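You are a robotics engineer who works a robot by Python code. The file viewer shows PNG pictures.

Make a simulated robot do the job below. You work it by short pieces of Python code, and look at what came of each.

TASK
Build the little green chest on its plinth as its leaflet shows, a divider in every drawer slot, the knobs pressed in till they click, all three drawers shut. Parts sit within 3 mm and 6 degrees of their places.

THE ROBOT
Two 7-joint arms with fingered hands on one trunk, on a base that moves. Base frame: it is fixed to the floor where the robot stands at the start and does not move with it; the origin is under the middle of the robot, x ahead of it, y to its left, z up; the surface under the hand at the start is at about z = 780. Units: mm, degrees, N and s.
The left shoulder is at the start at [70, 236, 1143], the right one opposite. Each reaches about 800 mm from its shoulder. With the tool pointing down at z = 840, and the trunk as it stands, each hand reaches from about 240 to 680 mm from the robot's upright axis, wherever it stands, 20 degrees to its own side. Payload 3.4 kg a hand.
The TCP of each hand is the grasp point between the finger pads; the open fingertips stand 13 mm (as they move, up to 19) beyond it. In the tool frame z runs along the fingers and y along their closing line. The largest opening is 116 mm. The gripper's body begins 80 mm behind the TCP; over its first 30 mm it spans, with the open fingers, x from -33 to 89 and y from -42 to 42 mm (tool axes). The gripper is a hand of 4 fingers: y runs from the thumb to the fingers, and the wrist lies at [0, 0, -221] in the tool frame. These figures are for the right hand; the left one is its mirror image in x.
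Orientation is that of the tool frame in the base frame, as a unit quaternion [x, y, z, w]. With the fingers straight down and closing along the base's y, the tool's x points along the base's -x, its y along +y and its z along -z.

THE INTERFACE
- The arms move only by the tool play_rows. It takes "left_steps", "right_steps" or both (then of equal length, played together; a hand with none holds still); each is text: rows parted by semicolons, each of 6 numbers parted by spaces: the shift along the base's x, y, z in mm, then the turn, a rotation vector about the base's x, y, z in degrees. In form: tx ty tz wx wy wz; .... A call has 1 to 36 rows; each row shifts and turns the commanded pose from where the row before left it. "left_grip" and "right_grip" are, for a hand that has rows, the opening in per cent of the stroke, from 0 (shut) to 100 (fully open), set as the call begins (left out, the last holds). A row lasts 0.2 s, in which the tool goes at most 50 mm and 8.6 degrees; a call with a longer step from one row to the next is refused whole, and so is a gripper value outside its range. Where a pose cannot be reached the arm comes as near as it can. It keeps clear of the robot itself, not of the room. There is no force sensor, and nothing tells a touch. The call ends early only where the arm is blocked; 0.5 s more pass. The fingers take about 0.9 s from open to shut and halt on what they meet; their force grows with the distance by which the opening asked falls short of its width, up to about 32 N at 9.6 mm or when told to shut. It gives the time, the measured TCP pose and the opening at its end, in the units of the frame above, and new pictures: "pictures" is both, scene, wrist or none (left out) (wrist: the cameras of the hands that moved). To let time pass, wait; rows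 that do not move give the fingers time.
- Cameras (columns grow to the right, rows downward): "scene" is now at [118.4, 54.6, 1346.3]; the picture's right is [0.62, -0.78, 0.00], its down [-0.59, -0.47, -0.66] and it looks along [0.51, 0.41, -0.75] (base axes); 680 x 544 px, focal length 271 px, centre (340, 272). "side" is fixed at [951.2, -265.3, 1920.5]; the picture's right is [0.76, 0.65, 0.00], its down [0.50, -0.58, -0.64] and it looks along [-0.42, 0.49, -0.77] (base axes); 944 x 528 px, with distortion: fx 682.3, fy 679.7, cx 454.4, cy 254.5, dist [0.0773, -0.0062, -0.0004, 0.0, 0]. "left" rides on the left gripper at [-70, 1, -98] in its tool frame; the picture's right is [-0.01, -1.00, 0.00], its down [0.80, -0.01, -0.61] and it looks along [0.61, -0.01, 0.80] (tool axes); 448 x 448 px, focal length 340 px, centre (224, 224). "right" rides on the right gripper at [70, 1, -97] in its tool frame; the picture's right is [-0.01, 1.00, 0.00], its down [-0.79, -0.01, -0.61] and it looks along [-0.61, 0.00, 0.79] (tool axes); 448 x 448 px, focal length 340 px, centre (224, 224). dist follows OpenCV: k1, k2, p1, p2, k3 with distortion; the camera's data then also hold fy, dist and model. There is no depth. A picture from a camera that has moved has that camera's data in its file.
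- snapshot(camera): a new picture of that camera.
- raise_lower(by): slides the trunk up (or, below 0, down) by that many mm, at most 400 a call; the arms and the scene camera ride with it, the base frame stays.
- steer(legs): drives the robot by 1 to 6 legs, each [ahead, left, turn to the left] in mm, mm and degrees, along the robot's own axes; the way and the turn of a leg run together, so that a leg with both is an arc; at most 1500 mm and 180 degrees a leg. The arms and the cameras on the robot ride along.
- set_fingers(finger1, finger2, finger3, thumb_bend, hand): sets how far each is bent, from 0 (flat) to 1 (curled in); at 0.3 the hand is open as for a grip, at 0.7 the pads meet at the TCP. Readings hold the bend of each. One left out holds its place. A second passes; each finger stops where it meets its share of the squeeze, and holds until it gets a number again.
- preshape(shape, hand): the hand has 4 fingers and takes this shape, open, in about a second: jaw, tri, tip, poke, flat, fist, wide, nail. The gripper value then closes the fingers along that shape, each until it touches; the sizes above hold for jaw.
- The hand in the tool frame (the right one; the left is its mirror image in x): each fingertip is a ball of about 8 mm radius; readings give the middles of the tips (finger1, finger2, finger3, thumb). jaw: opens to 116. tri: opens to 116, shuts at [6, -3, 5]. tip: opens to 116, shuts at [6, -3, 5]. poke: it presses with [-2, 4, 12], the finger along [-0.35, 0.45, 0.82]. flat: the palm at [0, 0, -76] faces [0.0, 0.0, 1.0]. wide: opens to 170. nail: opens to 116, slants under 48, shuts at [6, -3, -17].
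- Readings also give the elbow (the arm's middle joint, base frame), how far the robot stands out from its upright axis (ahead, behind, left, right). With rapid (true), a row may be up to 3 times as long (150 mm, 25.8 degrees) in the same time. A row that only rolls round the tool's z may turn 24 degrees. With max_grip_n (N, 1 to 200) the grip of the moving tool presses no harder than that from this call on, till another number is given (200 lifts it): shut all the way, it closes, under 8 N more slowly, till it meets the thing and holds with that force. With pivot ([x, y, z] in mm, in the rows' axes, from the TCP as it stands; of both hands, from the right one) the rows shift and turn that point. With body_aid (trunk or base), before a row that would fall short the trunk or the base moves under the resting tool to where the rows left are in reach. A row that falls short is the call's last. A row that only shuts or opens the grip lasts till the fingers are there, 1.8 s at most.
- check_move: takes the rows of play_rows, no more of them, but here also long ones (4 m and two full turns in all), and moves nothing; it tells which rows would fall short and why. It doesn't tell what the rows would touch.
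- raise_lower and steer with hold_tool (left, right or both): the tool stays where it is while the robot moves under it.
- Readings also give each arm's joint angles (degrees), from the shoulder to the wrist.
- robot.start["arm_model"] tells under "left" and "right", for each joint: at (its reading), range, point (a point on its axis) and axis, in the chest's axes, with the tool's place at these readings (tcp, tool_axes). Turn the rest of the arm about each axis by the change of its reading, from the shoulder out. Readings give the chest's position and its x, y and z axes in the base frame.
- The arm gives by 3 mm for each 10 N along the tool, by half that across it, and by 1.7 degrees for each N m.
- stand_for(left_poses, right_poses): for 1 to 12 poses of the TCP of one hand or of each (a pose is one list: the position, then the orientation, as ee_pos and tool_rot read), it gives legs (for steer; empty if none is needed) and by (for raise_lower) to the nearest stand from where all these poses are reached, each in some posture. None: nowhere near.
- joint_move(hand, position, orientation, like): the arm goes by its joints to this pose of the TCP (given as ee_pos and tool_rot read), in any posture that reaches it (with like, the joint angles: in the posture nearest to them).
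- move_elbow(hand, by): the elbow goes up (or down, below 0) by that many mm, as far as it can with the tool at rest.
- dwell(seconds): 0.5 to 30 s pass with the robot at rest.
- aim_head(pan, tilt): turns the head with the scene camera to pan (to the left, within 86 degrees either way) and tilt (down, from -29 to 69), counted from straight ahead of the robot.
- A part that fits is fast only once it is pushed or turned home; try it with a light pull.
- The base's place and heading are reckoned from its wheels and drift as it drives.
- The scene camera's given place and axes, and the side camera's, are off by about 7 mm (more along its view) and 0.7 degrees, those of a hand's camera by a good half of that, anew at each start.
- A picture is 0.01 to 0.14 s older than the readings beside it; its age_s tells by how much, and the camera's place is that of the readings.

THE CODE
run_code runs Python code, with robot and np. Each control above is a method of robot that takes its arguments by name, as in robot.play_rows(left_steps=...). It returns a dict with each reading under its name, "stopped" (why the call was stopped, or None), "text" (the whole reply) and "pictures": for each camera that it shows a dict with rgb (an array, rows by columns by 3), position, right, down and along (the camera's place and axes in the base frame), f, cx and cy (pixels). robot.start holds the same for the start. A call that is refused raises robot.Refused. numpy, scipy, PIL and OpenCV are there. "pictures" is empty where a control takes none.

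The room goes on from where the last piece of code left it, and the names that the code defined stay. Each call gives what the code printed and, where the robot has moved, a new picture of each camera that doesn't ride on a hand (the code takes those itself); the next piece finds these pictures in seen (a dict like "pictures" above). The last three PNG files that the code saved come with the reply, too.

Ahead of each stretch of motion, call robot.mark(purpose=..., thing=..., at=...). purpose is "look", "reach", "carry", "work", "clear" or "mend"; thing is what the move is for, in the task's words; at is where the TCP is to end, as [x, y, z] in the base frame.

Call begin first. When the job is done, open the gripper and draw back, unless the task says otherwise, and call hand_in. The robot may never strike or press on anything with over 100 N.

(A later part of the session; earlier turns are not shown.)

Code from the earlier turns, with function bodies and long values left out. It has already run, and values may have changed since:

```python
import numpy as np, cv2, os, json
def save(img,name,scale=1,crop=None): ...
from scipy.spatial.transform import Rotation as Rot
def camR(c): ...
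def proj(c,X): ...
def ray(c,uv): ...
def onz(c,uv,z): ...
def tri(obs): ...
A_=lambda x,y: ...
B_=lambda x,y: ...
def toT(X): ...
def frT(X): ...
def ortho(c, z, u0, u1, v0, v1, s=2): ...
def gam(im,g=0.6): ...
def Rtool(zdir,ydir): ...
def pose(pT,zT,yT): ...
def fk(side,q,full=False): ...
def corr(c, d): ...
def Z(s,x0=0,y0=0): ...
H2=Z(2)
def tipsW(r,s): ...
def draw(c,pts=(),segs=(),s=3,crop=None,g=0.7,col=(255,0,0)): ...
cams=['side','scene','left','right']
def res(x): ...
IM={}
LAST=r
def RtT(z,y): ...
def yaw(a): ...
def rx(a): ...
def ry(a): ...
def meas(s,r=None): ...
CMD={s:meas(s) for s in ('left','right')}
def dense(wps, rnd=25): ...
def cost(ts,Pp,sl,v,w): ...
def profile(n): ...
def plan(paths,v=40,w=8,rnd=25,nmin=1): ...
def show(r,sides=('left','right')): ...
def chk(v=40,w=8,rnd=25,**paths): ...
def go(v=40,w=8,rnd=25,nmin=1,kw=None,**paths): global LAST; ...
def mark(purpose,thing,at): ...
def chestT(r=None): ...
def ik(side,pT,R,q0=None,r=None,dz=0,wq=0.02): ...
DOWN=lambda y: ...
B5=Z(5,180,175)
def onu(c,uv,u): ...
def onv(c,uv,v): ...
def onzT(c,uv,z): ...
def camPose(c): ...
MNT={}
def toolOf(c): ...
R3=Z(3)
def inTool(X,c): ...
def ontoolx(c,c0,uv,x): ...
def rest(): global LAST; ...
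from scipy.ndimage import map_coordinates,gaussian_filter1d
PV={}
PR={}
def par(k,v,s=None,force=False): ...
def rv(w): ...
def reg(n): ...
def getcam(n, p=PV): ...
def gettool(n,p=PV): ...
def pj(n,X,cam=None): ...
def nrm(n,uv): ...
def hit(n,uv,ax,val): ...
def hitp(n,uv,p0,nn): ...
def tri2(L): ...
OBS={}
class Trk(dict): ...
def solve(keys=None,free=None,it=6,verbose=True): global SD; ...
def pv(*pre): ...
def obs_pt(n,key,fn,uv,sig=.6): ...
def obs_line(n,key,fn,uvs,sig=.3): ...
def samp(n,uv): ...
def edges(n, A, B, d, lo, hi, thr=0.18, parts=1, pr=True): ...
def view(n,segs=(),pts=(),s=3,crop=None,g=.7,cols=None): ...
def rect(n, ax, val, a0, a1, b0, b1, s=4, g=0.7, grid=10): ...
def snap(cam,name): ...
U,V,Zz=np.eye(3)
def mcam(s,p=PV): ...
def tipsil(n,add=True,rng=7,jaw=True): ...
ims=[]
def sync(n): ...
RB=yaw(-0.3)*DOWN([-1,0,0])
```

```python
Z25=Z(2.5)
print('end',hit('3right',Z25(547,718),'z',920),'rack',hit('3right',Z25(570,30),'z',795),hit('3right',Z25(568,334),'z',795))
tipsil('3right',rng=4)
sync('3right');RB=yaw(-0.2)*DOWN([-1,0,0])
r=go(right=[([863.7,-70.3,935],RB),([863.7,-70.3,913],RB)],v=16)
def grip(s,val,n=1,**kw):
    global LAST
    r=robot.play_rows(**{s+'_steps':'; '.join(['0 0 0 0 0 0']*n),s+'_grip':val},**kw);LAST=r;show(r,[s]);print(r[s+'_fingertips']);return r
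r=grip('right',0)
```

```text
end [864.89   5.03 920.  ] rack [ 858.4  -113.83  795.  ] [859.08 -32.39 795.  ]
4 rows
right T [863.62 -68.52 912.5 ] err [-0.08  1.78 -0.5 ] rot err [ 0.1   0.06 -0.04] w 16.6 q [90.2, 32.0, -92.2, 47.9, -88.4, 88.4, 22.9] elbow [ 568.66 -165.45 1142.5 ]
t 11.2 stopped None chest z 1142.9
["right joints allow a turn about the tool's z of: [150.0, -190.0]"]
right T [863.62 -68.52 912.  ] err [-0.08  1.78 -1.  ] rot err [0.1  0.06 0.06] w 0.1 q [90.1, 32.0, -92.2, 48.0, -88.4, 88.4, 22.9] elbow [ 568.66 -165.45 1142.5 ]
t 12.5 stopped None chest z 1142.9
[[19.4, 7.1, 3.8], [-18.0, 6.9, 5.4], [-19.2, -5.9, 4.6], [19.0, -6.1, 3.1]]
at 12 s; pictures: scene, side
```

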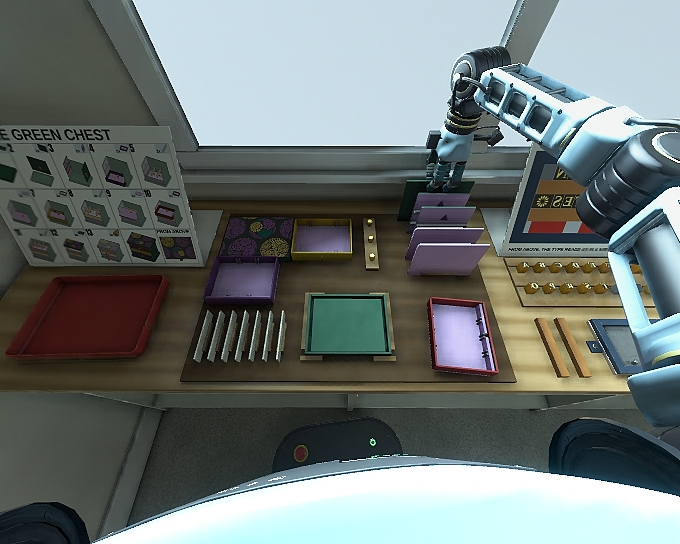

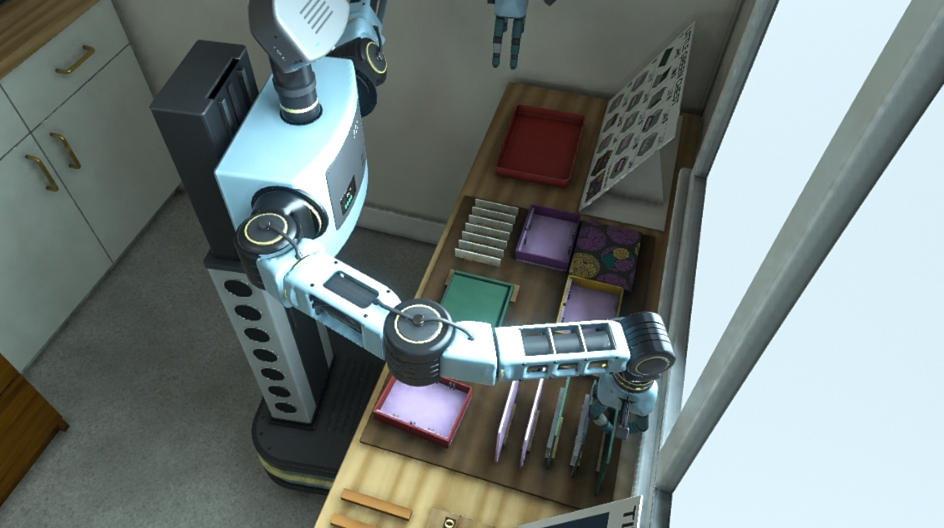

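```python
snap('right','4right');snap('scene','4scene');snap('side','4side')
print(gettool('4right')[0])
edges('4right',[863,-128,920],[863,-100,920],U,-6,6,parts=2)
save(view('4right',s=2),'a.png')
save(np.hstack([view('4side',s=6,crop=(560,340,690,500)),view('4scene',s=6,crop=(390,100,520,260))]),'b.png')
```

```text
[863.81 -69.41 912.45]
4right [ 863. -121.  920.] -3.30(+12.9) 0.62(-20.6) 1.05(+16.5) 3.13(-15.5)
4right [ 863. -107.  920.] -2.96(+14.5) 0.87(-12.7) 1.31(+8.8) 3.31(-14.7)
at 12 s; pictures: a.png, b.png
```

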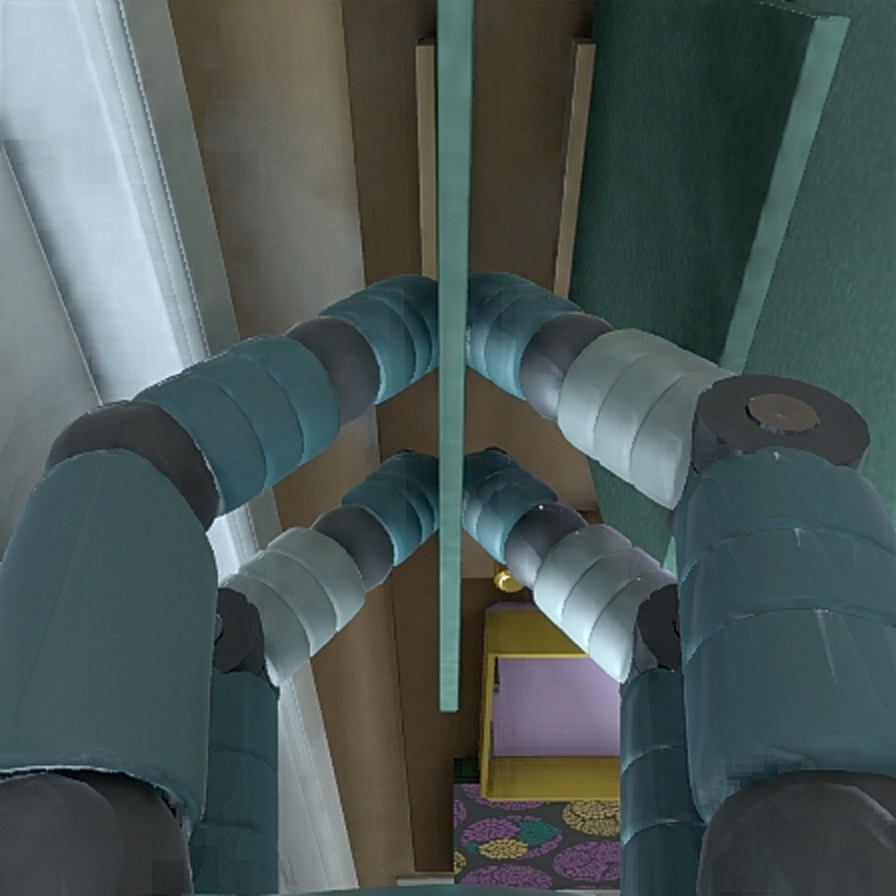

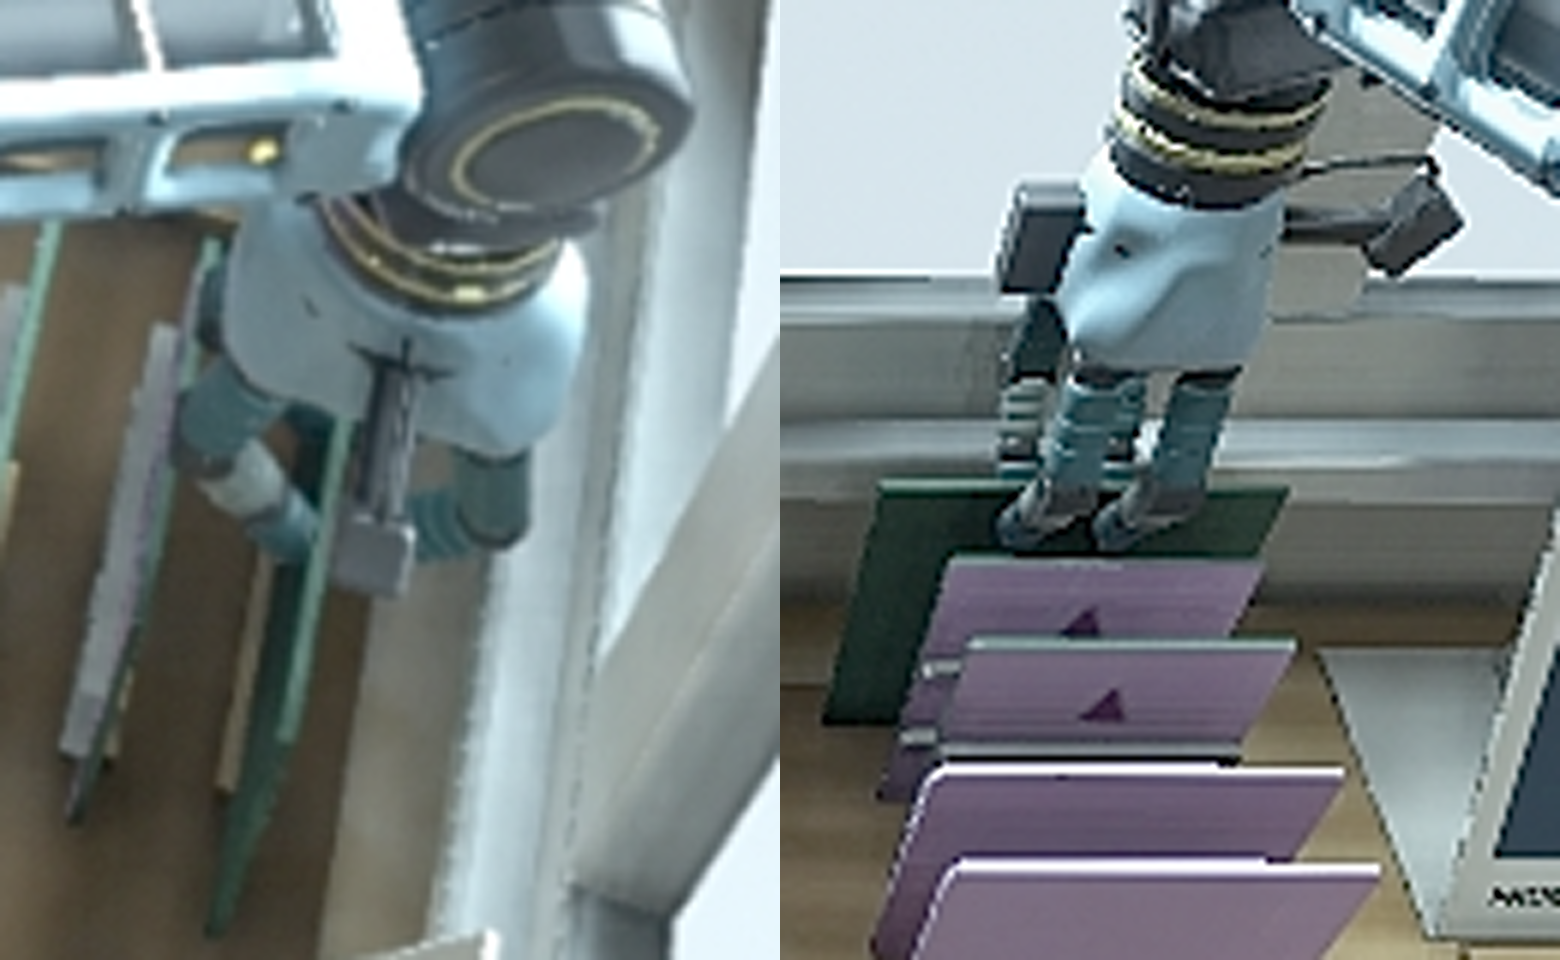

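```python
LB=DOWN([-1,0,0])   # left hand: camera on the left side
pr=[([863.7,-70.3,968],RB),([852,15,968],RB),([838,88,968],RB),([665,108,966],RB)]
pl=[([600,372,930],LB)]
chk(right=pr,left=pl,v=35)
mark('carry','back panel',[628,146,926])
r=go(right=[([863.7,-70.3,935],RB)],v=12)
r=go(right=pr,left=pl,v=35)
```

```text
13 rows: every row is in reach
left fingertips at the last pose, as now bent (base frame): [[333.0, 570.0, 927.0], [348.0, 535.0, 927.0], [469.0, 587.0, 927.0], [454.0, 622.0, 927.0]]
right fingertips at the last pose, as now bent (base frame): [[568.0, 343.0, 963.0], [553.0, 378.0, 962.0], [565.0, 383.0, 963.0], [580.0, 348.0, 964.0]]
2 rows
right T [863.03 -68.37 936.8 ] err [-0.67  1.93  1.8 ] rot err [ 0.1   0.06 -0.1 ] w 0.1 q [92.4, 31.6, -91.6, 47.6, -88.1, 90.9, 23.0] elbow [ 569.02 -161.35 1150.3 ]
t 13.5 stopped None chest z 1142.9
["right joints allow a turn about the tool's z of: [150.0, -190.0]"]
13 rows
right T [665.94 109.2  967.9 ] err [0.94 1.2  1.9 ] rot err [ 0.   0.  -0.1] w 0.1 q [97.5, 35.5, -90.4, 104.4, -83.2, 92.2, 76.1] elbow [ 562.3  -177.63 1174.  ]
left T [598.06 372.85 930.6 ] err [-1.94  0.85  0.6 ] rot err [-0.25 -0.03 -0.14] w 116.0 q [-45.4, 140.8, 42.0, 119.6, -66.0, 61.8, 52.8] elbow [ 409.81  575.37 1286.5 ]
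t 17.3 stopped None chest z 1144.0
["left joints allow a turn about the tool's z of: [230.0, -120.0]", "right joints allow a turn about the tool's z of: [100.0, -240.0]"]
at 17 s; pictures: scene, side
```

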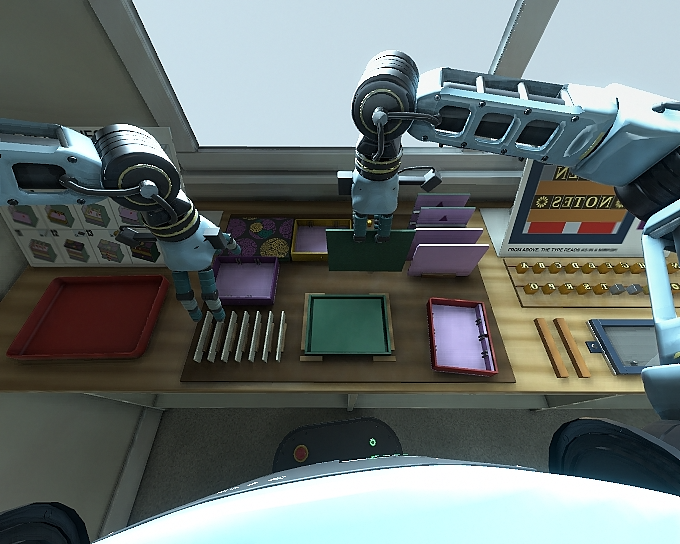

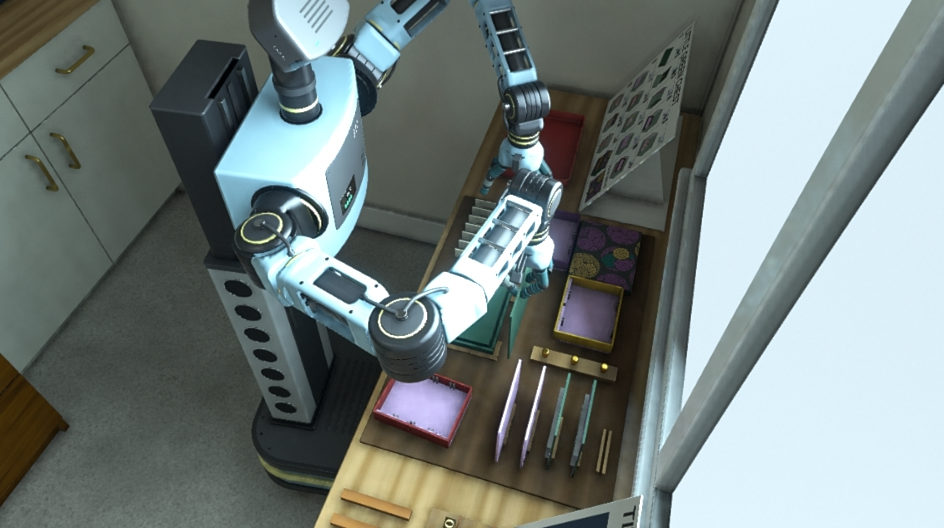

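```python
for c in cams: snap(c,'5'+c)
save(view('5right',s=2.5),'a.png');save(view('5left',s=3),'b.png')
```

```text
at 17 s; pictures: a.png, b.png
```

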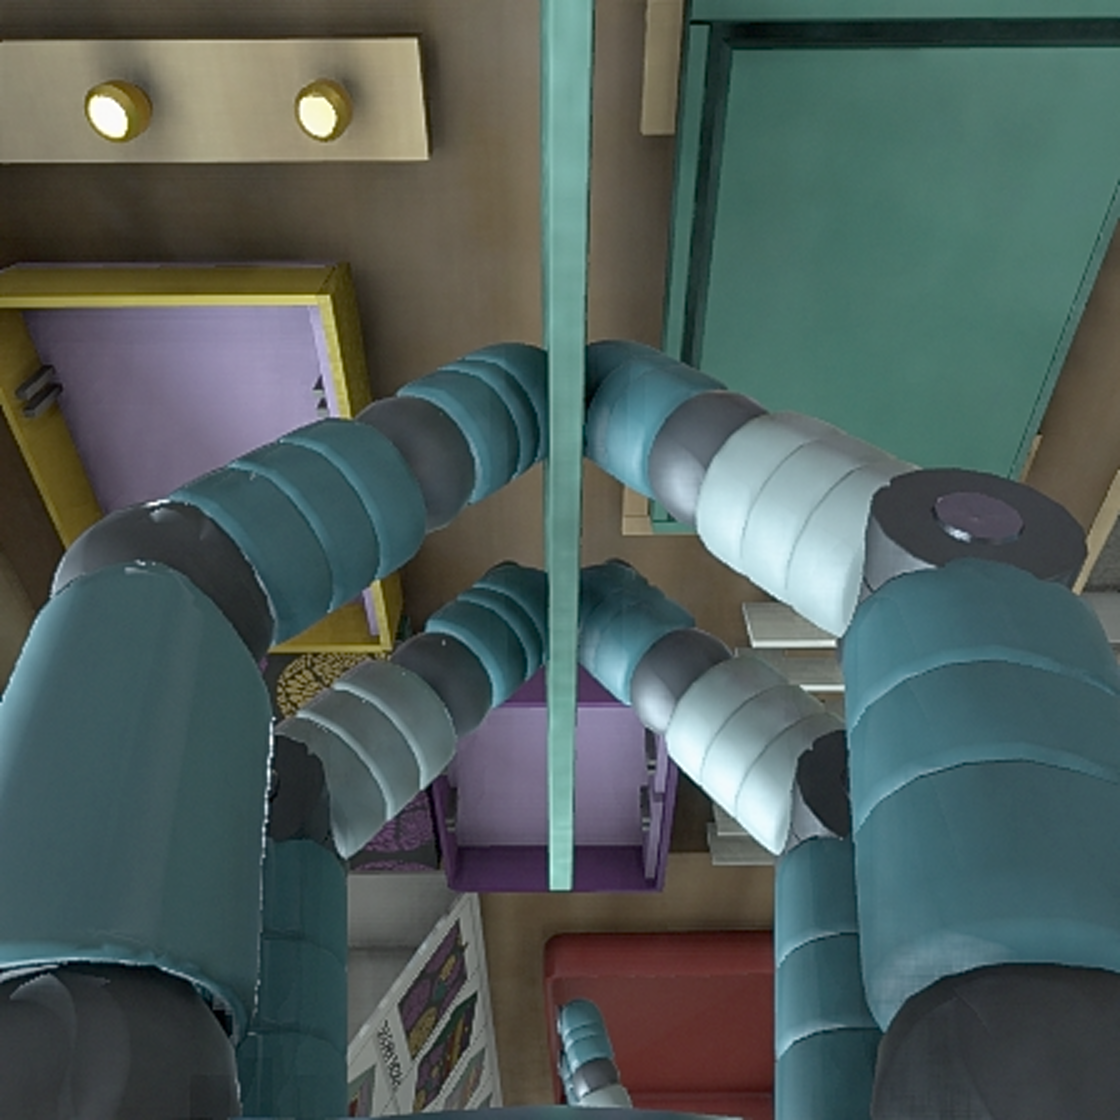

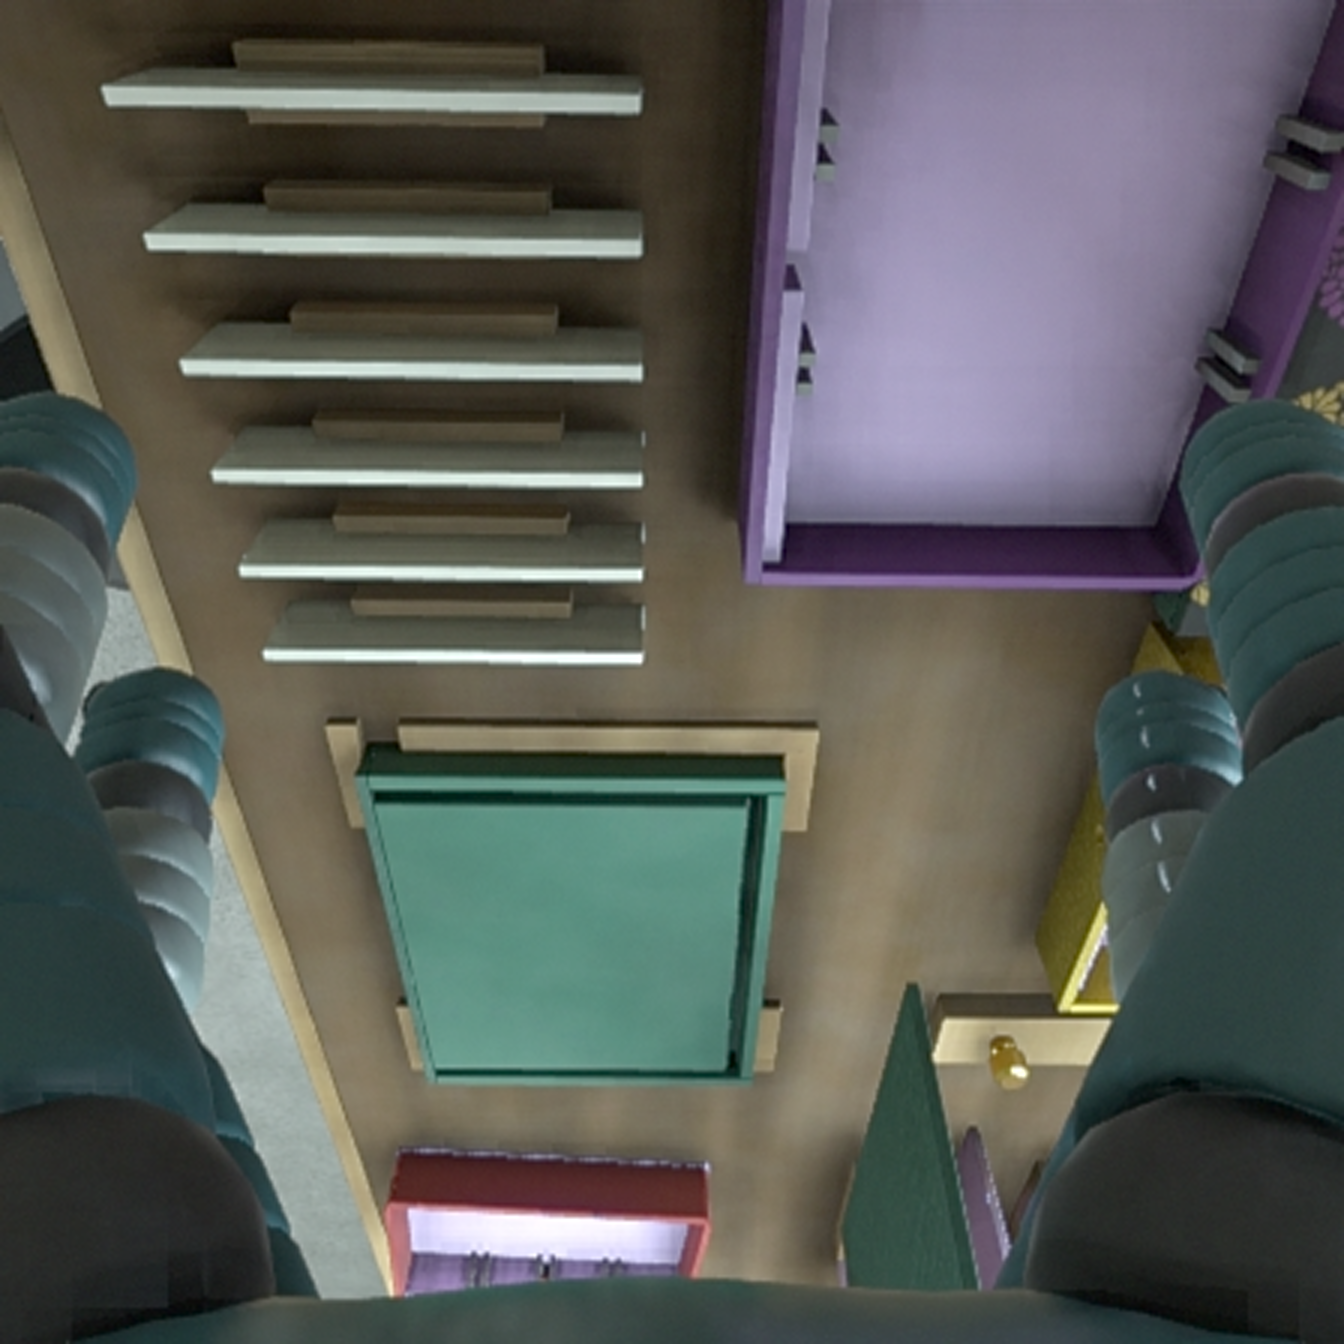

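```python
a=view('5right',s=10,crop=(250,0,330,60),g=.5)
b=view('5left',s=10,crop=(215,235,295,295),g=.5)
c=view('5left',s=10,crop=(100,232,180,292),g=.5)
d=view('5left',s=10,crop=(205,315,285,375),g=.5)
save(np.vstack([np.hstack([a,b]),np.hstack([c,d])]),'a.png')
```

```text
at 17 s; pictures: a.png
```

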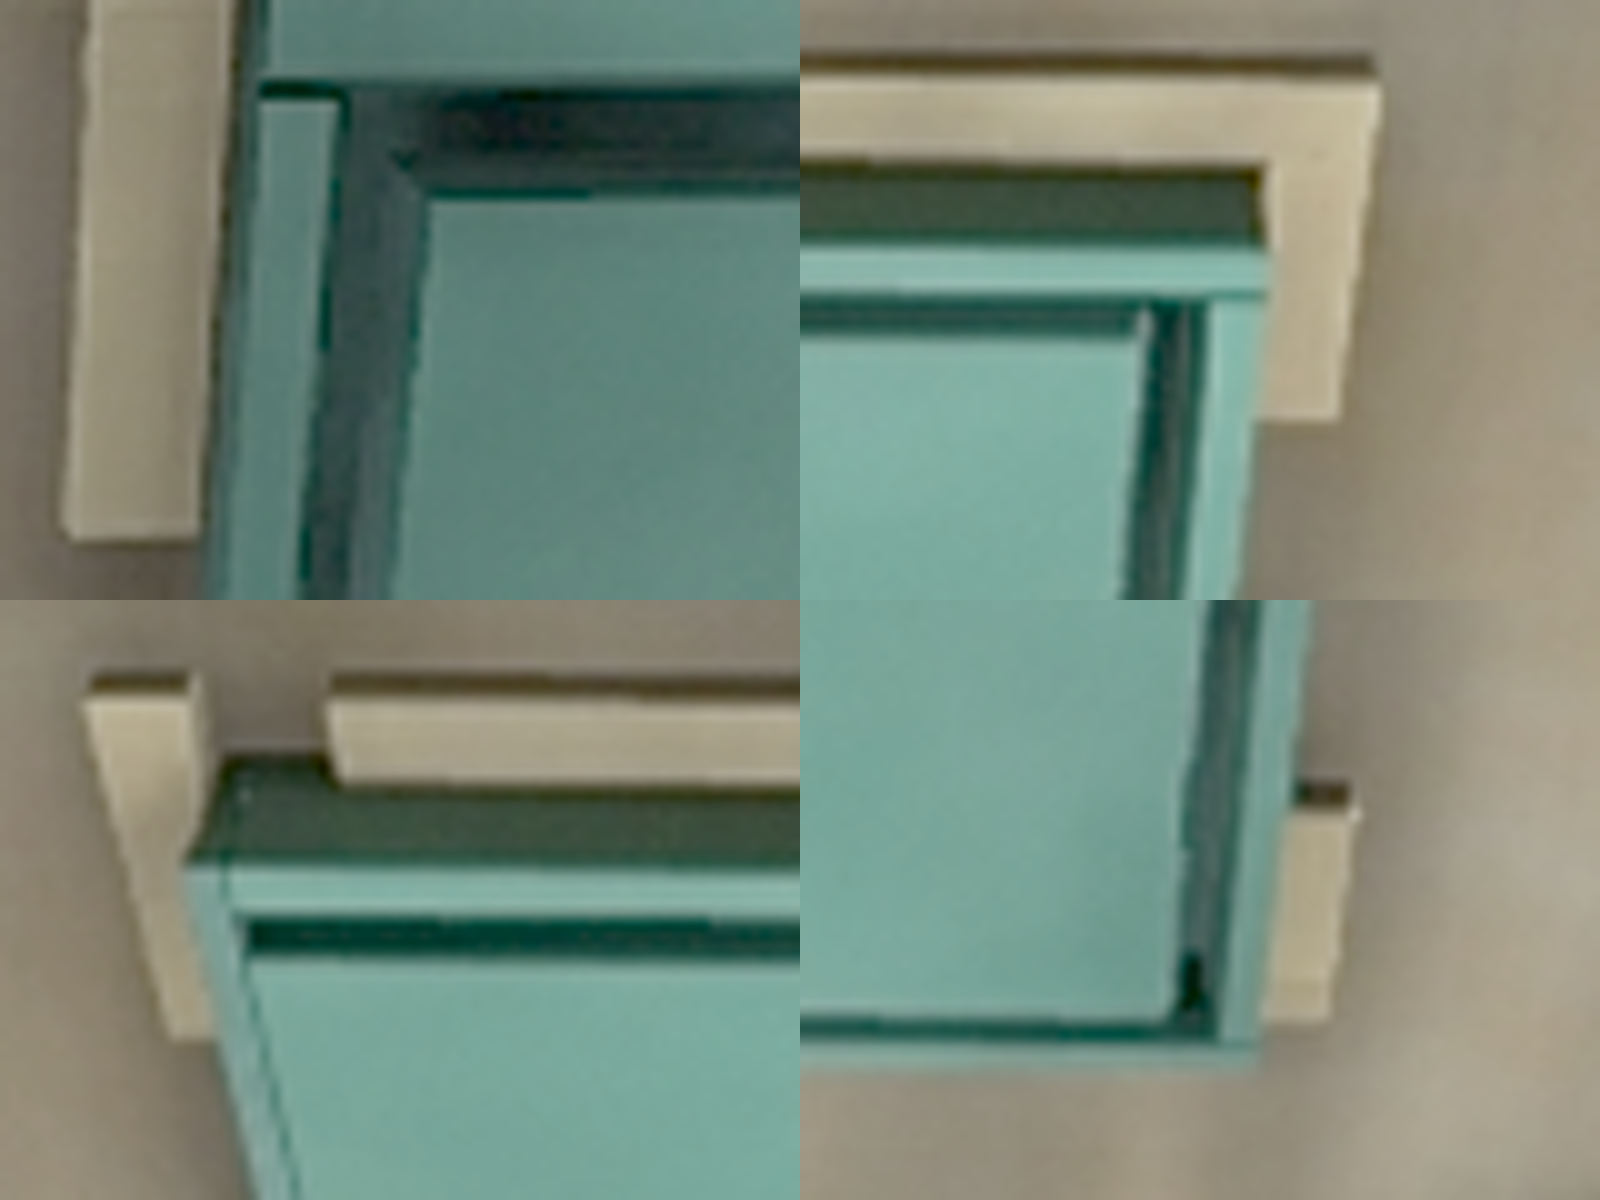

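```python
def box(k,u0,u1,v0,v1,z,yw=0,ykey=None,sy=1.5):
    for a,x in zip(('u','v','a','b','z'),((u0+u1)/2,(v0+v1)/2,(u1-u0)/2,(v1-v0)/2,z)): par(f'{k}.{a}',x,8,force=True)
    BY[k]=ykey or k+'.y';par(BY[k],yw,sy)
BY={}
SG={'fl':(-1,1),'fr':(-1,-1),'bl':(1,1),'br':(1,-1)};ED={'f':('fl','fr'),'b':('bl','br'),'l':('fl','bl'),'r':('fr','br')}
def bpt(k,x,y,dz=0,p=PV):
    t=np.radians(p[BY[k]]);return np.array([p[k+'.u']+x*np.cos(t)-y*np.sin(t),p[k+'.v']+x*np.sin(t)+y*np.cos(t),p[k+'.z']+dz])
def cor(k,c,p=PV): return bpt(k,SG[c][0]*p[k+'.a'],SG[c][1]*p[k+'.b'],0,p)
def bsegs(*ks): return [(cor(k,a),cor(k,b)) for k in ks for a,b in ED.values()]
box('hold',710,866,68,98,797,ykey='psi');box('jig',493,642,51,240,790,ykey='psi');box('mat',458,886,-174,465,785,ykey='psi')
box('flo',509,620,75,217,805);box('yel',735,848,130,276,819);box('pur',617,729,306,451,819);box('lid',737,865,283,451,803)
box('red',486,598,-152,-7,819,yw=-97+0,sy=3);PV['red.a'],PV['red.b']=56,72.5;PV['red.y']=84;PR['red.a']=(56,8);PR['red.b']=(72.5,8);PR['red.y']=(84,3)
for i in range(1,8): box(f'd{i}',493,594,435-25.8*(i-1)-1.5,435-25.8*(i-1)+1.5,813)
def picks(n,Zf,L,sig=.7):
    for k,c,uv in L: obs_pt(n,k+'.'+c,lambda p,k=k,c=c:cor(k,c,p),Zf(*uv),sig)
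picks('5right',Z25,[('hold','fr',(419,39)),('hold','fl',(429,159)),('jig','bl',(623,533)),('flo','br',(732,50)),('yel','fr',(329,294)),('yel','fl',(392,650)),('pur','fl',(663,890)),('pur','bl',(449,889))])
picks('5left',R3,[('jig','bl',(819,729)),('jig','fl',(327,726)),('hold','fl',(941,1018)),('hold','fr',(933,1062)),('flo','bl',(747,806)),('flo','br',(727,1068)),('flo','fl',(374,804)),('pur','fr',(745,583)),('yel','fr',(1062,1010)),('jig','br',(776,1071)),('red','bl',(387,1204)),('red','br',(710,1222))])
Z18=lambda x,y:Z(1.8)(x-806.4,y)
picks('1right',Z18,[('hold','fr',(901,91)),('hold','fl',(950,96)),('hold','bl',(980,327)),('hold','br',(940,323)),('yel','fr',(1003,166)),('yel','fl',(1237,192)),('yel','bl',(1219,342)),('yel','br',(1017,322)),('pur','br',(1286,187)),('pur','bl',(1504,212)),('lid','br',(1223,349)),('lid','bl',(1439,376)),('lid','fr',(1246,186)),('jig','bl',(1192,8))],1)
picks('2right',R3,[('hold','br',(527,588)),('hold','bl',(533,658)),('yel','br',(585,753)),('yel','bl',(603,989)),('yel','fl',(852,988)),('lid','bl',(592,1152)),('lid','fl',(826,1151)),('lid','br',(573,975))])
picks('3right',Z25,[('yel','br',(590,731)),('yel','bl',(589,917)),('yel','fl',(809,918)),('lid','bl',(559,1039)),('lid','br',(559,903))])
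picks('4right',H2,[('yel','br',(482,652)),('yel','bl',(480,799)),('lid','br',(455,783))])
picks('0right',H2,[('red','bl',(725,28)),('red','fl',(500,96)),('red','fr',(562,338)),('red','br',(741,290)),('mat','fr',(415,110))],1)
picks('0left',H2,[('mat','fl',(189,283)),('jig','fl',(513,41))],1)
picks('1scene',B5,[('mat','fl',(7,1030)),('mat','bl',(255,197)),('jig','fl',(603,925)),('jig','fr',(1084,926)),('jig','bl',(631,589)),('jig','br',(1048,589)),('flo','bl',(671,619)),('flo','br',(1010,619)),('hold','fl',(931,469)),('hold','fr',(995,469)),('hold','bl',(917,218)),('hold','br',(975,218)),('yel','bl',(577,219)),('yel','br',(863,219)),('yel','fl',(557,393)),('yel','fr',(868,393)),('pur','fl',(119,614)),('pur','fr',(471,614)),('pur','bl',(184,406)),('pur','br',(489,406)),('red','br',(1251,610)),('red','fr',(1519,634)),('red','fl',(1590,992)),('red','bl',(1273,963)),('lid','bl',(249,212)),('lid','br',(570,212))])
picks('0side',A_,[('mat','fr',(40,1047)),('mat','fl',(463,63)),('red','bl',(207,730)),('red','fl',(95,925)),('red','fr',(395,1049)),('red','br',(488,829)),('yel','fl',(883,381)),('yel','fr',(815,602)),('yel','br',(1052,660)),('yel','bl',(1095,430)),('pur','fl',(728,101)),('pur','fr',(663,283)),('pur','bl',(920,145)),('hold','fl',(736,662)),('hold','fr',(722,712)),('hold','bl',(1069,750)),('hold','br',(1060,799)),('jig','fr',(288,638)),('jig','br',(586,716)),('jig','bl',(679,421)),('jig','fl',(402,357))])
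solve();pv('psi','hold','jig','mat','flo','yel','pur','lid','red','st0','m_left','m_right','m_scene','m_side','i_5')
```

```text
rms 0.83 n 128 bad: [(('0left', 'jig.fl'), [1.0, 6.2]), (('1scene', 'pur.fr'), [-3.7, 0.6]), (('1scene', 'red.bl'), [3.2, -1.3]), (('0side', 'yel.fl'), [-3.3, -1.0])]
psi=-0.46±0.13
hold.u=784.49±0.51  hold.v=82.25±0.58  hold.a=80.42±0.32  hold.b=14.79±0.23  hold.z=799.78±0.89
jig.u=569.05±0.62  jig.v=144.41±0.75  jig.a=74.68±0.34  jig.b=93.88±0.47  jig.z=792.49±0.89
mat.u=674.01±1.89  mat.v=142.47±1.25  mat.a=218.61±1.84  mat.b=319.68±1.04  mat.z=786.23±2.44
flo.u=564.96±0.67  flo.v=144.87±0.69  flo.a=57.03±0.47  flo.b=72.93±0.52  flo.z=804.76±1.05  flo.y=-0.58±0.28
yel.u=792.59±0.51  yel.v=202.49±0.65  yel.a=56.54±0.27  yel.b=72.71±0.31  yel.z=817.49±0.80  yel.y=-0.18±0.17
pur.u=674.25±0.64  pur.v=377.38±0.76  pur.a=55.80±0.41  pur.b=71.54±0.63  pur.z=817.43±1.14  pur.y=-0.65±0.28
lid.u=799.96±0.84  lid.v=367.07±1.07  lid.a=65.18±0.58  lid.b=85.31±0.62  lid.z=805.01±1.12  lid.y=-0.23±0.26
red.u=540.56±0.82  red.v=-80.51±1.01  red.a=55.68±0.40  red.b=72.25±0.38  red.z=815.76±1.05  red.y=83.75±0.28
st0_0=-3.17±1.21  st0_1=-1.82±1.21  st0_2=0.20±0.22
m_left0=1.92±0.43  m_left1=0.14±0.34  m_left2=1.19±0.25  m_left3=-0.30±0.14  m_left4=-0.12±0.15  m_left5=0.21±0.08
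m_right0=0.32±0.24  m_right1=-1.30±0.26  m_right2=0.48±0.24  m_right3=-0.55±0.11  m_right4=-0.15±0.10  m_right5=0.13±0.06
m_scene0=-1.53±2.58  m_scene1=-3.90±2.45  m_scene2=7.79±1.76  m_scene3=-0.72±0.22  m_scene4=0.22±0.23  m_scene5=0.17±0.15
m_side0=-0.58±3.47  m_side1=0.18±3.29  m_side2=-8.85±3.07  m_side3=-0.04±0.14  m_side4=0.14±0.14  m_side5=0.58±0.15
i_5scene_0=0.00  i_5scene_1=0.00  i_5scene_2=0.00  i_5scene_3=0.00  i_5scene_4=0.00  i_5scene_5=0.00  i_5left_0=-0.39±0.58  i_5left_1=-0.51±0.66  i_5left_2=-0.03±0.67  i_5left_3=0.01±0.05  i_5left_4=0.00±0.05  i_5left_5=-0.01±0.05  i_5right_0=0.71±0.50  i_5right_1=0.18±0.53  i_5right_2=-0.34±0.60  i_5right_3=-0.01±0.05  i_5right_4=-0.02±0.05  i_5right_5=0.01±0.05
at 17 s; pictures: none, as the robot has not moved
```

```python
def fingercaps(tips):
    out=[]
    for t in tips:
        w=abs(t[1]);sg=np.sign(t[1]);py=np.interp(w,[6.5,16,21,66,95],[38,44,46,63,72]);pz=np.interp(w,[6.5,21,66],[-35,-38,-44])
        P1=np.array([t[0],sg*py,pz]);B=np.array([np.sign(t[0])*19,sg*30,-80]);out+=[(np.array(t),P1,9.5),(P1,P1+1e-3,12.5),(P1,B,12)]
    return out
def segdist(o,X,a,b):
    # distance from points along capsule axis to the sight lines o->X
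    q=np.linspace(a,b,9);d=X-o;L=np.linalg.norm(d,axis=1);d=d/L[:,None];t=np.clip((q-o)@d.T,0,L)
    return np.linalg.norm(q[:,None,:]-o-t[...,None]*d[None],axis=2).min(0)
OCC={}  # image -> extra occluding boxes (u0,u1,v0,v1,z0,z1)
def visible(n,X):
    c=IM[n];o,R=getcam(n);uv=pj(n,X);H,W=c['rgb'].shape[:2]
    ok=(uv[:,0]>4)&(uv[:,0]<W-5)&(uv[:,1]>4)&(uv[:,1]<H-5)&((X-o)@R[:,2]>20)
    if c['cam'] in MNT: ok&=uv[:,1]<420
    for s in MNT:
        p,Rt=(gettool(n) if s==c['cam'] else meas(s,c['rd']));Rt=Rt if isinstance(Rt,np.ndarray) else Rt.as_matrix()
        caps=fingercaps(c['rd'][s+'_fingertips'])
        if s!=c['cam']: caps+=[(np.array([0,0,-90]),np.array([0,0,-230]),55),(np.array([0,0,-105]),np.array([80 if s=='right' else -80,0,-105]),22)]
        for a,b,r in caps: ok&=segdist(o,X,p+Rt@a,p+Rt@b)>r+1.2
        if s!=c['cam']: ok&=segdist(o,X,p+Rt@[0,0,-221],toT(c['rd'][s+'_elbow']))>65
    for bx in OCC.get(n,[]):
        lo,hi=np.array(bx[0::2]),np.array(bx[1::2]);d=X-o;d[np.abs(d)<1e-9]=1e-9;t0,t1=(lo-o)/d,(hi-o)/d
        a,b=np.minimum(t0,t1).max(1),np.maximum(t0,t1).min(1);ok&=~((a<b)&(a<.995)&(b>0))
    return ok
FOUND={}
def fitedge(n,key,fn,t0=.04,t1=.96,rng=2.2,sig=.35,pol=0,minlen=10,mask=True):
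    A,B=[np.asarray(x,float) for x in fn(PV)];OBS.pop((n,key),None);FOUND.pop((n,key),None)
    X=A+(B-A)*np.linspace(t0,t1,90)[:,None]
    ok=visible(n,X) if mask else np.ones(len(X),bool)
    if ok.sum()<6: return None
    X=X[ok];uv=pj(n,X);tg=pj(n,X+(B-A)*1e-3)-uv;step=np.linalg.norm(tg,axis=1)*1e3*(t1-t0)/89;tg/=np.linalg.norm(tg,axis=1)[:,None];nn=np.stack([-tg[:,1],tg[:,0]],1)
    offs=np.arange(-rng-1.5,rng+1.51,.125)
    pf=np.sqrt(np.clip(np.mean([samp(n,uv[:,None]+offs[None,:,None]*nn[:,None]+e*tg[:,None]) for e in (-.8,0,.8)],0),1,None))
    gv=gaussian_filter1d(pf,4,axis=1,order=1);g=np.linalg.norm(gv,axis=2)
    if pol: g=g*(np.sign(gv.sum(2))==pol)
    s=(uv-uv.mean(0))@tg.mean(0);s/=max(np.abs(s).max(),1e-6);best=None;gm=np.minimum(g,np.percentile(g.max(1),70))
    for a in np.arange(-rng,rng+.01,.25):
        for b in np.arange(-1.,1.01,.25):
            i=np.clip(np.round((a+b*s-offs[0])/.125).astype(int),0,len(offs)-1);sc=gm[np.arange(len(s)),i].mean()*(1-.25*(a/rng)**2-.05*b*b)
            if best is None or sc>best[0]: best=(sc,a,b)
    e=[];w=[]
    for j in range(len(s)):
        m=np.abs(offs-best[1]-best[2]*s[j])<=.9;ii=np.where(m)[0];i=ii[g[j,m].argmax()];e.append(offs[i]);w.append(g[j,i] if ii[0]<i<ii[-1] else 0)
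    e,w=np.array(e),np.array(w);k=w>max(.4*np.median(w),.02)
    if k.sum()<6 or k.mean()<.55 or step[k].sum()<minlen: return None
    for _ in range(2):
        co=np.polyfit(s[k],e[k],1);k&=np.abs(e-np.polyval(co,s))<.6
        if k.sum()<5: return None
    q=uv+np.polyval(co,s)[:,None]*nn;ii=np.where(k)[0];ends=[q[ii[int(.15*len(ii))]],q[ii[int(.85*len(ii))]]]
    obs_line(n,key,fn,ends,sig);FOUND[(n,key)]=(q[ii[0]],q[ii[-1]]);return co
def fitbox(n,*ks,**kw):
    for k in ks:
        k,*e=k.split(':')
        for ed in (e[0] if e else 'fblr'): fitedge(n,f'{k}:{ed}',lambda p,k=k,ed=ed:(cor(k,ED[ed][0],p),cor(k,ED[ed][1],p)),**kw)
def drawfound(n,im,s,crop=(0,0)):
    for (m,k),(a,b) in FOUND.items():
        if m==n and (m,k) in OBS: cv2.line(im,*[tuple(np.round(((q-crop[:2]+.5)*s-.5)*16).astype(int).tolist()) for q in (a,b)],(255,0,0),1,cv2.LINE_AA,4)
    return im
# rim's inner edge, rim's outer edge
box('rim',507,629.5,64.5,225,804.8,ykey='flo.y');box('out',503.5,635,59.5,230,804.8,ykey='flo.y')
print('back groove');edges('5right',[622,85,804.8],[622,125,804.8],U,-4,16);edges('5left',[622,100,804.8],[622,200,804.8],U,-4,16)
print('right groove');edges('5right',[540,72,804.8],[610,72,804.8],V,-14,4);edges('5left',[520,72,804.8],[610,72,804.8],V,-16,4)
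print('left groove');edges('5left',[520,218,804.8],[610,218,804.8],V,-4,18)
print('front');edges('5left',[508,100,804.8],[508,200,804.8],U,-8,4);edges('5right',[508,130,804.8],[508,180,804.8],U,-8,4)
```

```text
back groove
5right [622.  105.  804.8] -0.73(-4.7) 2.39(-2.7) 4.98(-1.7) 6.04(+6.8) 10.89(-3.3) 12.27(-1.7) 13.10(+2.1)
5left [622.  150.  804.8] 0.50(-4.7) 6.26(+5.2) 11.45(-2.3)
right groove
5right [575.   72.  804.8] -6.76(-7.7) -1.76(+1.9) -1.05(-1.7) -0.18(+8.7)
5left [565.   72.  804.8] -12.58(+0.7) -5.51(-3.0) -1.61(+3.0)
left groove
5left [565.  218.  804.8] -0.04(-4.3) 5.33(+5.6) 11.31(-4.6)
front
5left [508.  150.  804.8] -4.54(+2.5) -1.55(-1.0) 0.06(+1.7)
5right [508.  155.  804.8] -5.77(-1.2) -4.65(+4.7) -3.33(-0.9) -1.28(-2.9) -0.23(+3.3)
at 17 s; pictures: none, as the robot has not moved
```

```python
def setbox(k,u0=None,u1=None,v0=None,v1=None):
    a0,a1,b0,b1=PV[k+'.u']-PV[k+'.a'],PV[k+'.u']+PV[k+'.a'],PV[k+'.v']-PV[k+'.b'],PV[k+'.v']+PV[k+'.b']
    a0,a1,b0,b1=[o if x is None else x for o,x in zip((a0,a1,b0,b1),(u0,u1,v0,v1))]
    PV[k+'.u'],PV[k+'.a'],PV[k+'.v'],PV[k+'.b']=(a0+a1)/2,(a1-a0)/2,(b0+b1)/2,(b1-b0)/2
def lims(k): return np.array([PV[k+'.u']-PV[k+'.a'],PV[k+'.u']+PV[k+'.a'],PV[k+'.v']-PV[k+'.b'],PV[k+'.v']+PV[k+'.b'],PV[k+'.z']])
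setbox('rim',507.5,628,66,223.5);setbox('out',503.4,633.2,60,229.3)
OBS[('c','z1')]=lambda p:np.array([p['rim.z']-p['flo.z'],p['out.z']-p['flo.z'],p['rim.u']-p['rim.a']-p['flo.u']+p['flo.a'],p['rim.v']-p['flo.v'],p['out.v']-p['flo.v']])/.1
for k in list(OBS):
    if k[0]=='0left' and k[1]=='jig.fl': del OBS[k]
OCC['5right']=[(660,668,30,188,838,977)];OCC['5left']=[(660,670,30,188,838,977)]
for n in ('2right','3right','4right'): OCC[n]=[(u-2.5,u+2.5,-130,-10,785,921) for u in (777,820)]+[(859,866,-150,7,785,921)]
for it in range(2):
    fitbox('5right','hold','yel','pur:l','flo:brf','rim:br','out:f')
    fitbox('5left','hold:lr','pur:frb','flo:lbf','rim:lb','out:lfb','red:b','jig:l')
    fitbox('1right','hold','yel','pur','lid:lb');fitbox('2right','hold','yel','lid:lb');fitbox('3right','hold:lr','yel','lid:lb');fitbox('4right','yel','lid:b');fitbox('0right','red','mat:fr');fitbox('0left','mat:fl')
    solve()
pv('psi','flo.y','m_left','m_right','i_5left','i_5right')
for k in ('flo','rim','out','yel','pur','lid','hold'): print(k,lims(k))
save(np.hstack([drawfound(n,view(n,s=1.7),1.7,np.zeros(2)) for n in ('5right','5left')]),'a.png')
```

```text
rms 0.81 n 198 bad: [(('3right', 'yel.br'), [4.1, 0.2]), (('4right', 'yel.br'), [3.7, 0.9]), (('0right', 'red.fl'), [-0.3, 4.2]), (('1scene', 'pur.fr'), [-3.4, 0.8]), (('0side', 'yel.fl'), [-3.0, -1.2])]
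rms 0.82 n 198 bad: [(('1right', 'pur.bl'), [3.1, 0.9]), (('3right', 'yel.br'), [4.1, 0.2]), (('4right', 'yel.br'), [3.7, 1.0]), (('0right', 'red.bl'), [-3.1, -0.3]), (('0right', 'red.fl'), [-0.4, 4.2]), (('1scene', 'pur.fr'), [-3.4, 0.8]), (('1scene', 'red.bl'), [3.5, -1.9]), (('0side', 'yel.fl'), [-3.1, -1.2])]
psi=-0.66±0.09
flo.y=-0.69±0.10
m_left0=1.73±0.35  m_left1=0.45±0.27  m_left2=1.10±0.24  m_left3=-0.16±0.11  m_left4=-0.04±0.12  m_left5=0.21±0.06
m_right0=0.40±0.18  m_right1=-1.17±0.18  m_right2=0.48±0.24  m_right3=-0.49±0.07  m_right4=-0.18±0.07  m_right5=0.06±0.05
i_5left_0=-0.49±0.53  i_5left_1=-0.48±0.61  i_5left_2=0.85±0.55  i_5left_3=0.00±0.05  i_5left_4=0.00±0.05  i_5left_5=-0.03±0.05
i_5right_0=0.59±0.42  i_5right_1=0.36±0.42  i_5right_2=0.02±0.43  i_5right_3=-0.01±0.05  i_5right_4=-0.02±0.05  i_5right_5=0.00±0.04
flo [507.85 621.97  71.86 217.69 805.11]
rim [507.85 628.44  65.24 224.11 805.14]
out [503.29 633.25  60.09 229.46 805.11]
yel [735.86 848.42 129.51 274.96 818.02]
pur [618.26 729.91 305.69 450.15 817.73]
lid [734.75 866.1  281.96 451.68 804.28]
hold [704.33 864.74  66.85  97.24 799.95]
at 17 s; pictures: a.png
```

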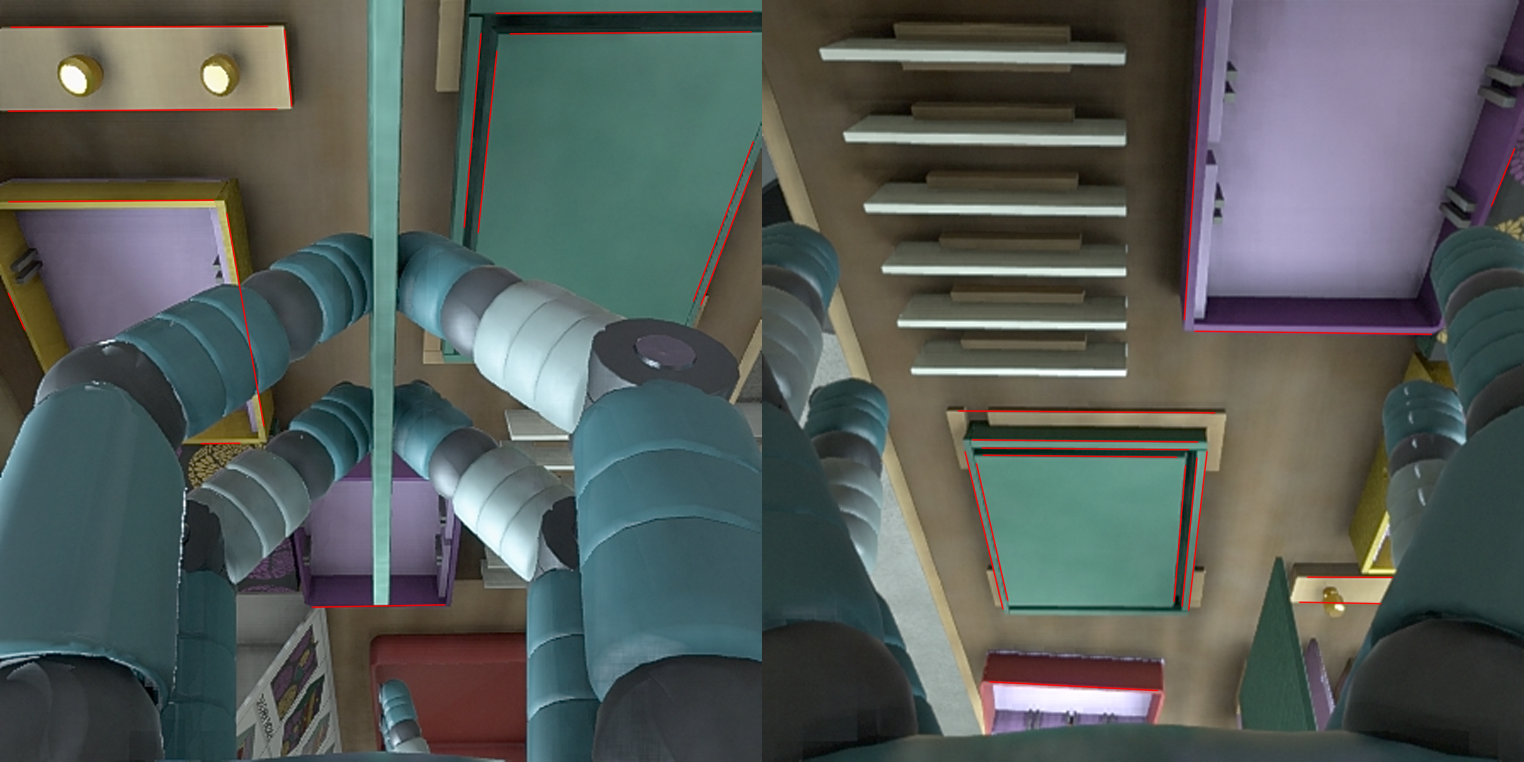

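```python
def body(k,pos,rot=(0,0,0),sp=4,sr=3,R0=None):
    BR0[k]=np.eye(3) if R0 is None else np.asarray(R0)
    for i in range(3): par(f'{k}.p{i}',pos[i],sp if np.isscalar(sp) else sp[i],force=True);par(f'{k}.r{i}',rot[i],sr if np.isscalar(sr) else sr[i],force=True)
BR0={}
def bpose(k,hand=None,p=PV):
    t=np.array([p[f'{k}.p{i}'] for i in range(3)]);R=rv([p[f'{k}.r{i}'] for i in range(3)])@BR0[k]
    if hand: o,Rt=gettool(hand,p);t=o+Rt@t;R=Rt@R
    return t,R
def bp(k,hand,x,p=PV):
    t,R=bpose(k,hand,p);return t+R@np.asarray(x,float)
DIM={}
def pc(k,hand,sx,sy,sz,p=PV):   # plate corner: sx,sy=+-1, sz=0 top,1 bottom
    d=DIM[k];return bp(k,hand,[sx*p[d+'.W']/2,sy*p[d+'.T']/2,sz*p[d+'.H']],p)
def psegs(k,hand):
    C=[(sx,sy,sz) for sx in(-1,1) for sy in(-1,1) for sz in(0,1)]
    return [(pc(k,hand,*a),pc(k,hand,*b)) for i,a in enumerate(C) for b in C[i+1:] if sum(x!=y for x,y in zip(a,b))==1]
def pedge(n,k,hand,a,b,**kw):
    return fitedge(n,f'{k}{a}{b}',lambda p:(pc(k,hand,*a,p=p),pc(k,hand,*b,p=p)),**kw)
def ppt(n,k,hand,a,uv,sig=.7): obs_pt(n,f'{k}{a}',lambda p:pc(k,hand,*a,p=p),uv,sig)
par('BP.W',155,2);par('BP.H',135,2);par('BP.T',4,.15);DIM['bp']='BP'
body('bp',[2.5,2,-7.5],sr=(3,.7,1))
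ppt('5right','bp','5right',(-1,0,0),Z25(561,890),.5)
ppt('5left','bp','5right',(-1,0,1),R3(911,983),.7)
OCC['5right']=[];OCC['5left']=[]
solve(verbose=False)
for it in range(2):
    for sy in (-1,1): print(pedge('5right','bp','5right',(1,sy,0),(-1,sy,0),rng=3,mask=False,t0=.15,t1=.98))
    solve()
pv('bp','BP')
save(np.hstack([view('5left',psegs('bp','5right'),s=6,crop=(260,310,350,448)),view('5scene',psegs('bp','5right'),s=9,crop=(315,205,425,297))]),'a.png')
```

```text
None
None
rms 0.82 n 200 bad: [(('1right', 'pur.bl'), [3.1, 0.9]), (('3right', 'yel.br'), [4.1, 0.2]), (('4right', 'yel.br'), [3.7, 0.9]), (('0right', 'red.bl'), [-3.1, -0.3]), (('0right', 'red.fl'), [-0.4, 4.2]), (('1scene', 'pur.fr'), [-3.4, 0.8]), (('1scene', 'red.bl'), [3.5, -1.9]), (('0side', 'yel.fl'), [-3.1, -1.2])]
None
None
rms 0.82 n 200 bad: [(('1right', 'pur.bl'), [3.1, 0.9]), (('3right', 'yel.br'), [4.1, 0.2]), (('4right', 'yel.br'), [3.7, 0.9]), (('0right', 'red.bl'), [-3.1, -0.3]), (('0right', 'red.fl'), [-0.4, 4.2]), (('1scene', 'pur.fr'), [-3.4, 0.8]), (('1scene', 'red.bl'), [3.5, -1.9]), (('0side', 'yel.fl'), [-3.1, -1.2])]
bp.p0=4.43±1.88  bp.r0=1.38±0.36  bp.p1=0.05±1.30  bp.r1=0.01±0.68  bp.p2=-10.41±1.03  bp.r2=0.17±0.95
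BP.W=154.76±1.95  BP.H=134.26±1.84  BP.T=4.00±0.15
at 17 s; pictures: a.png
```

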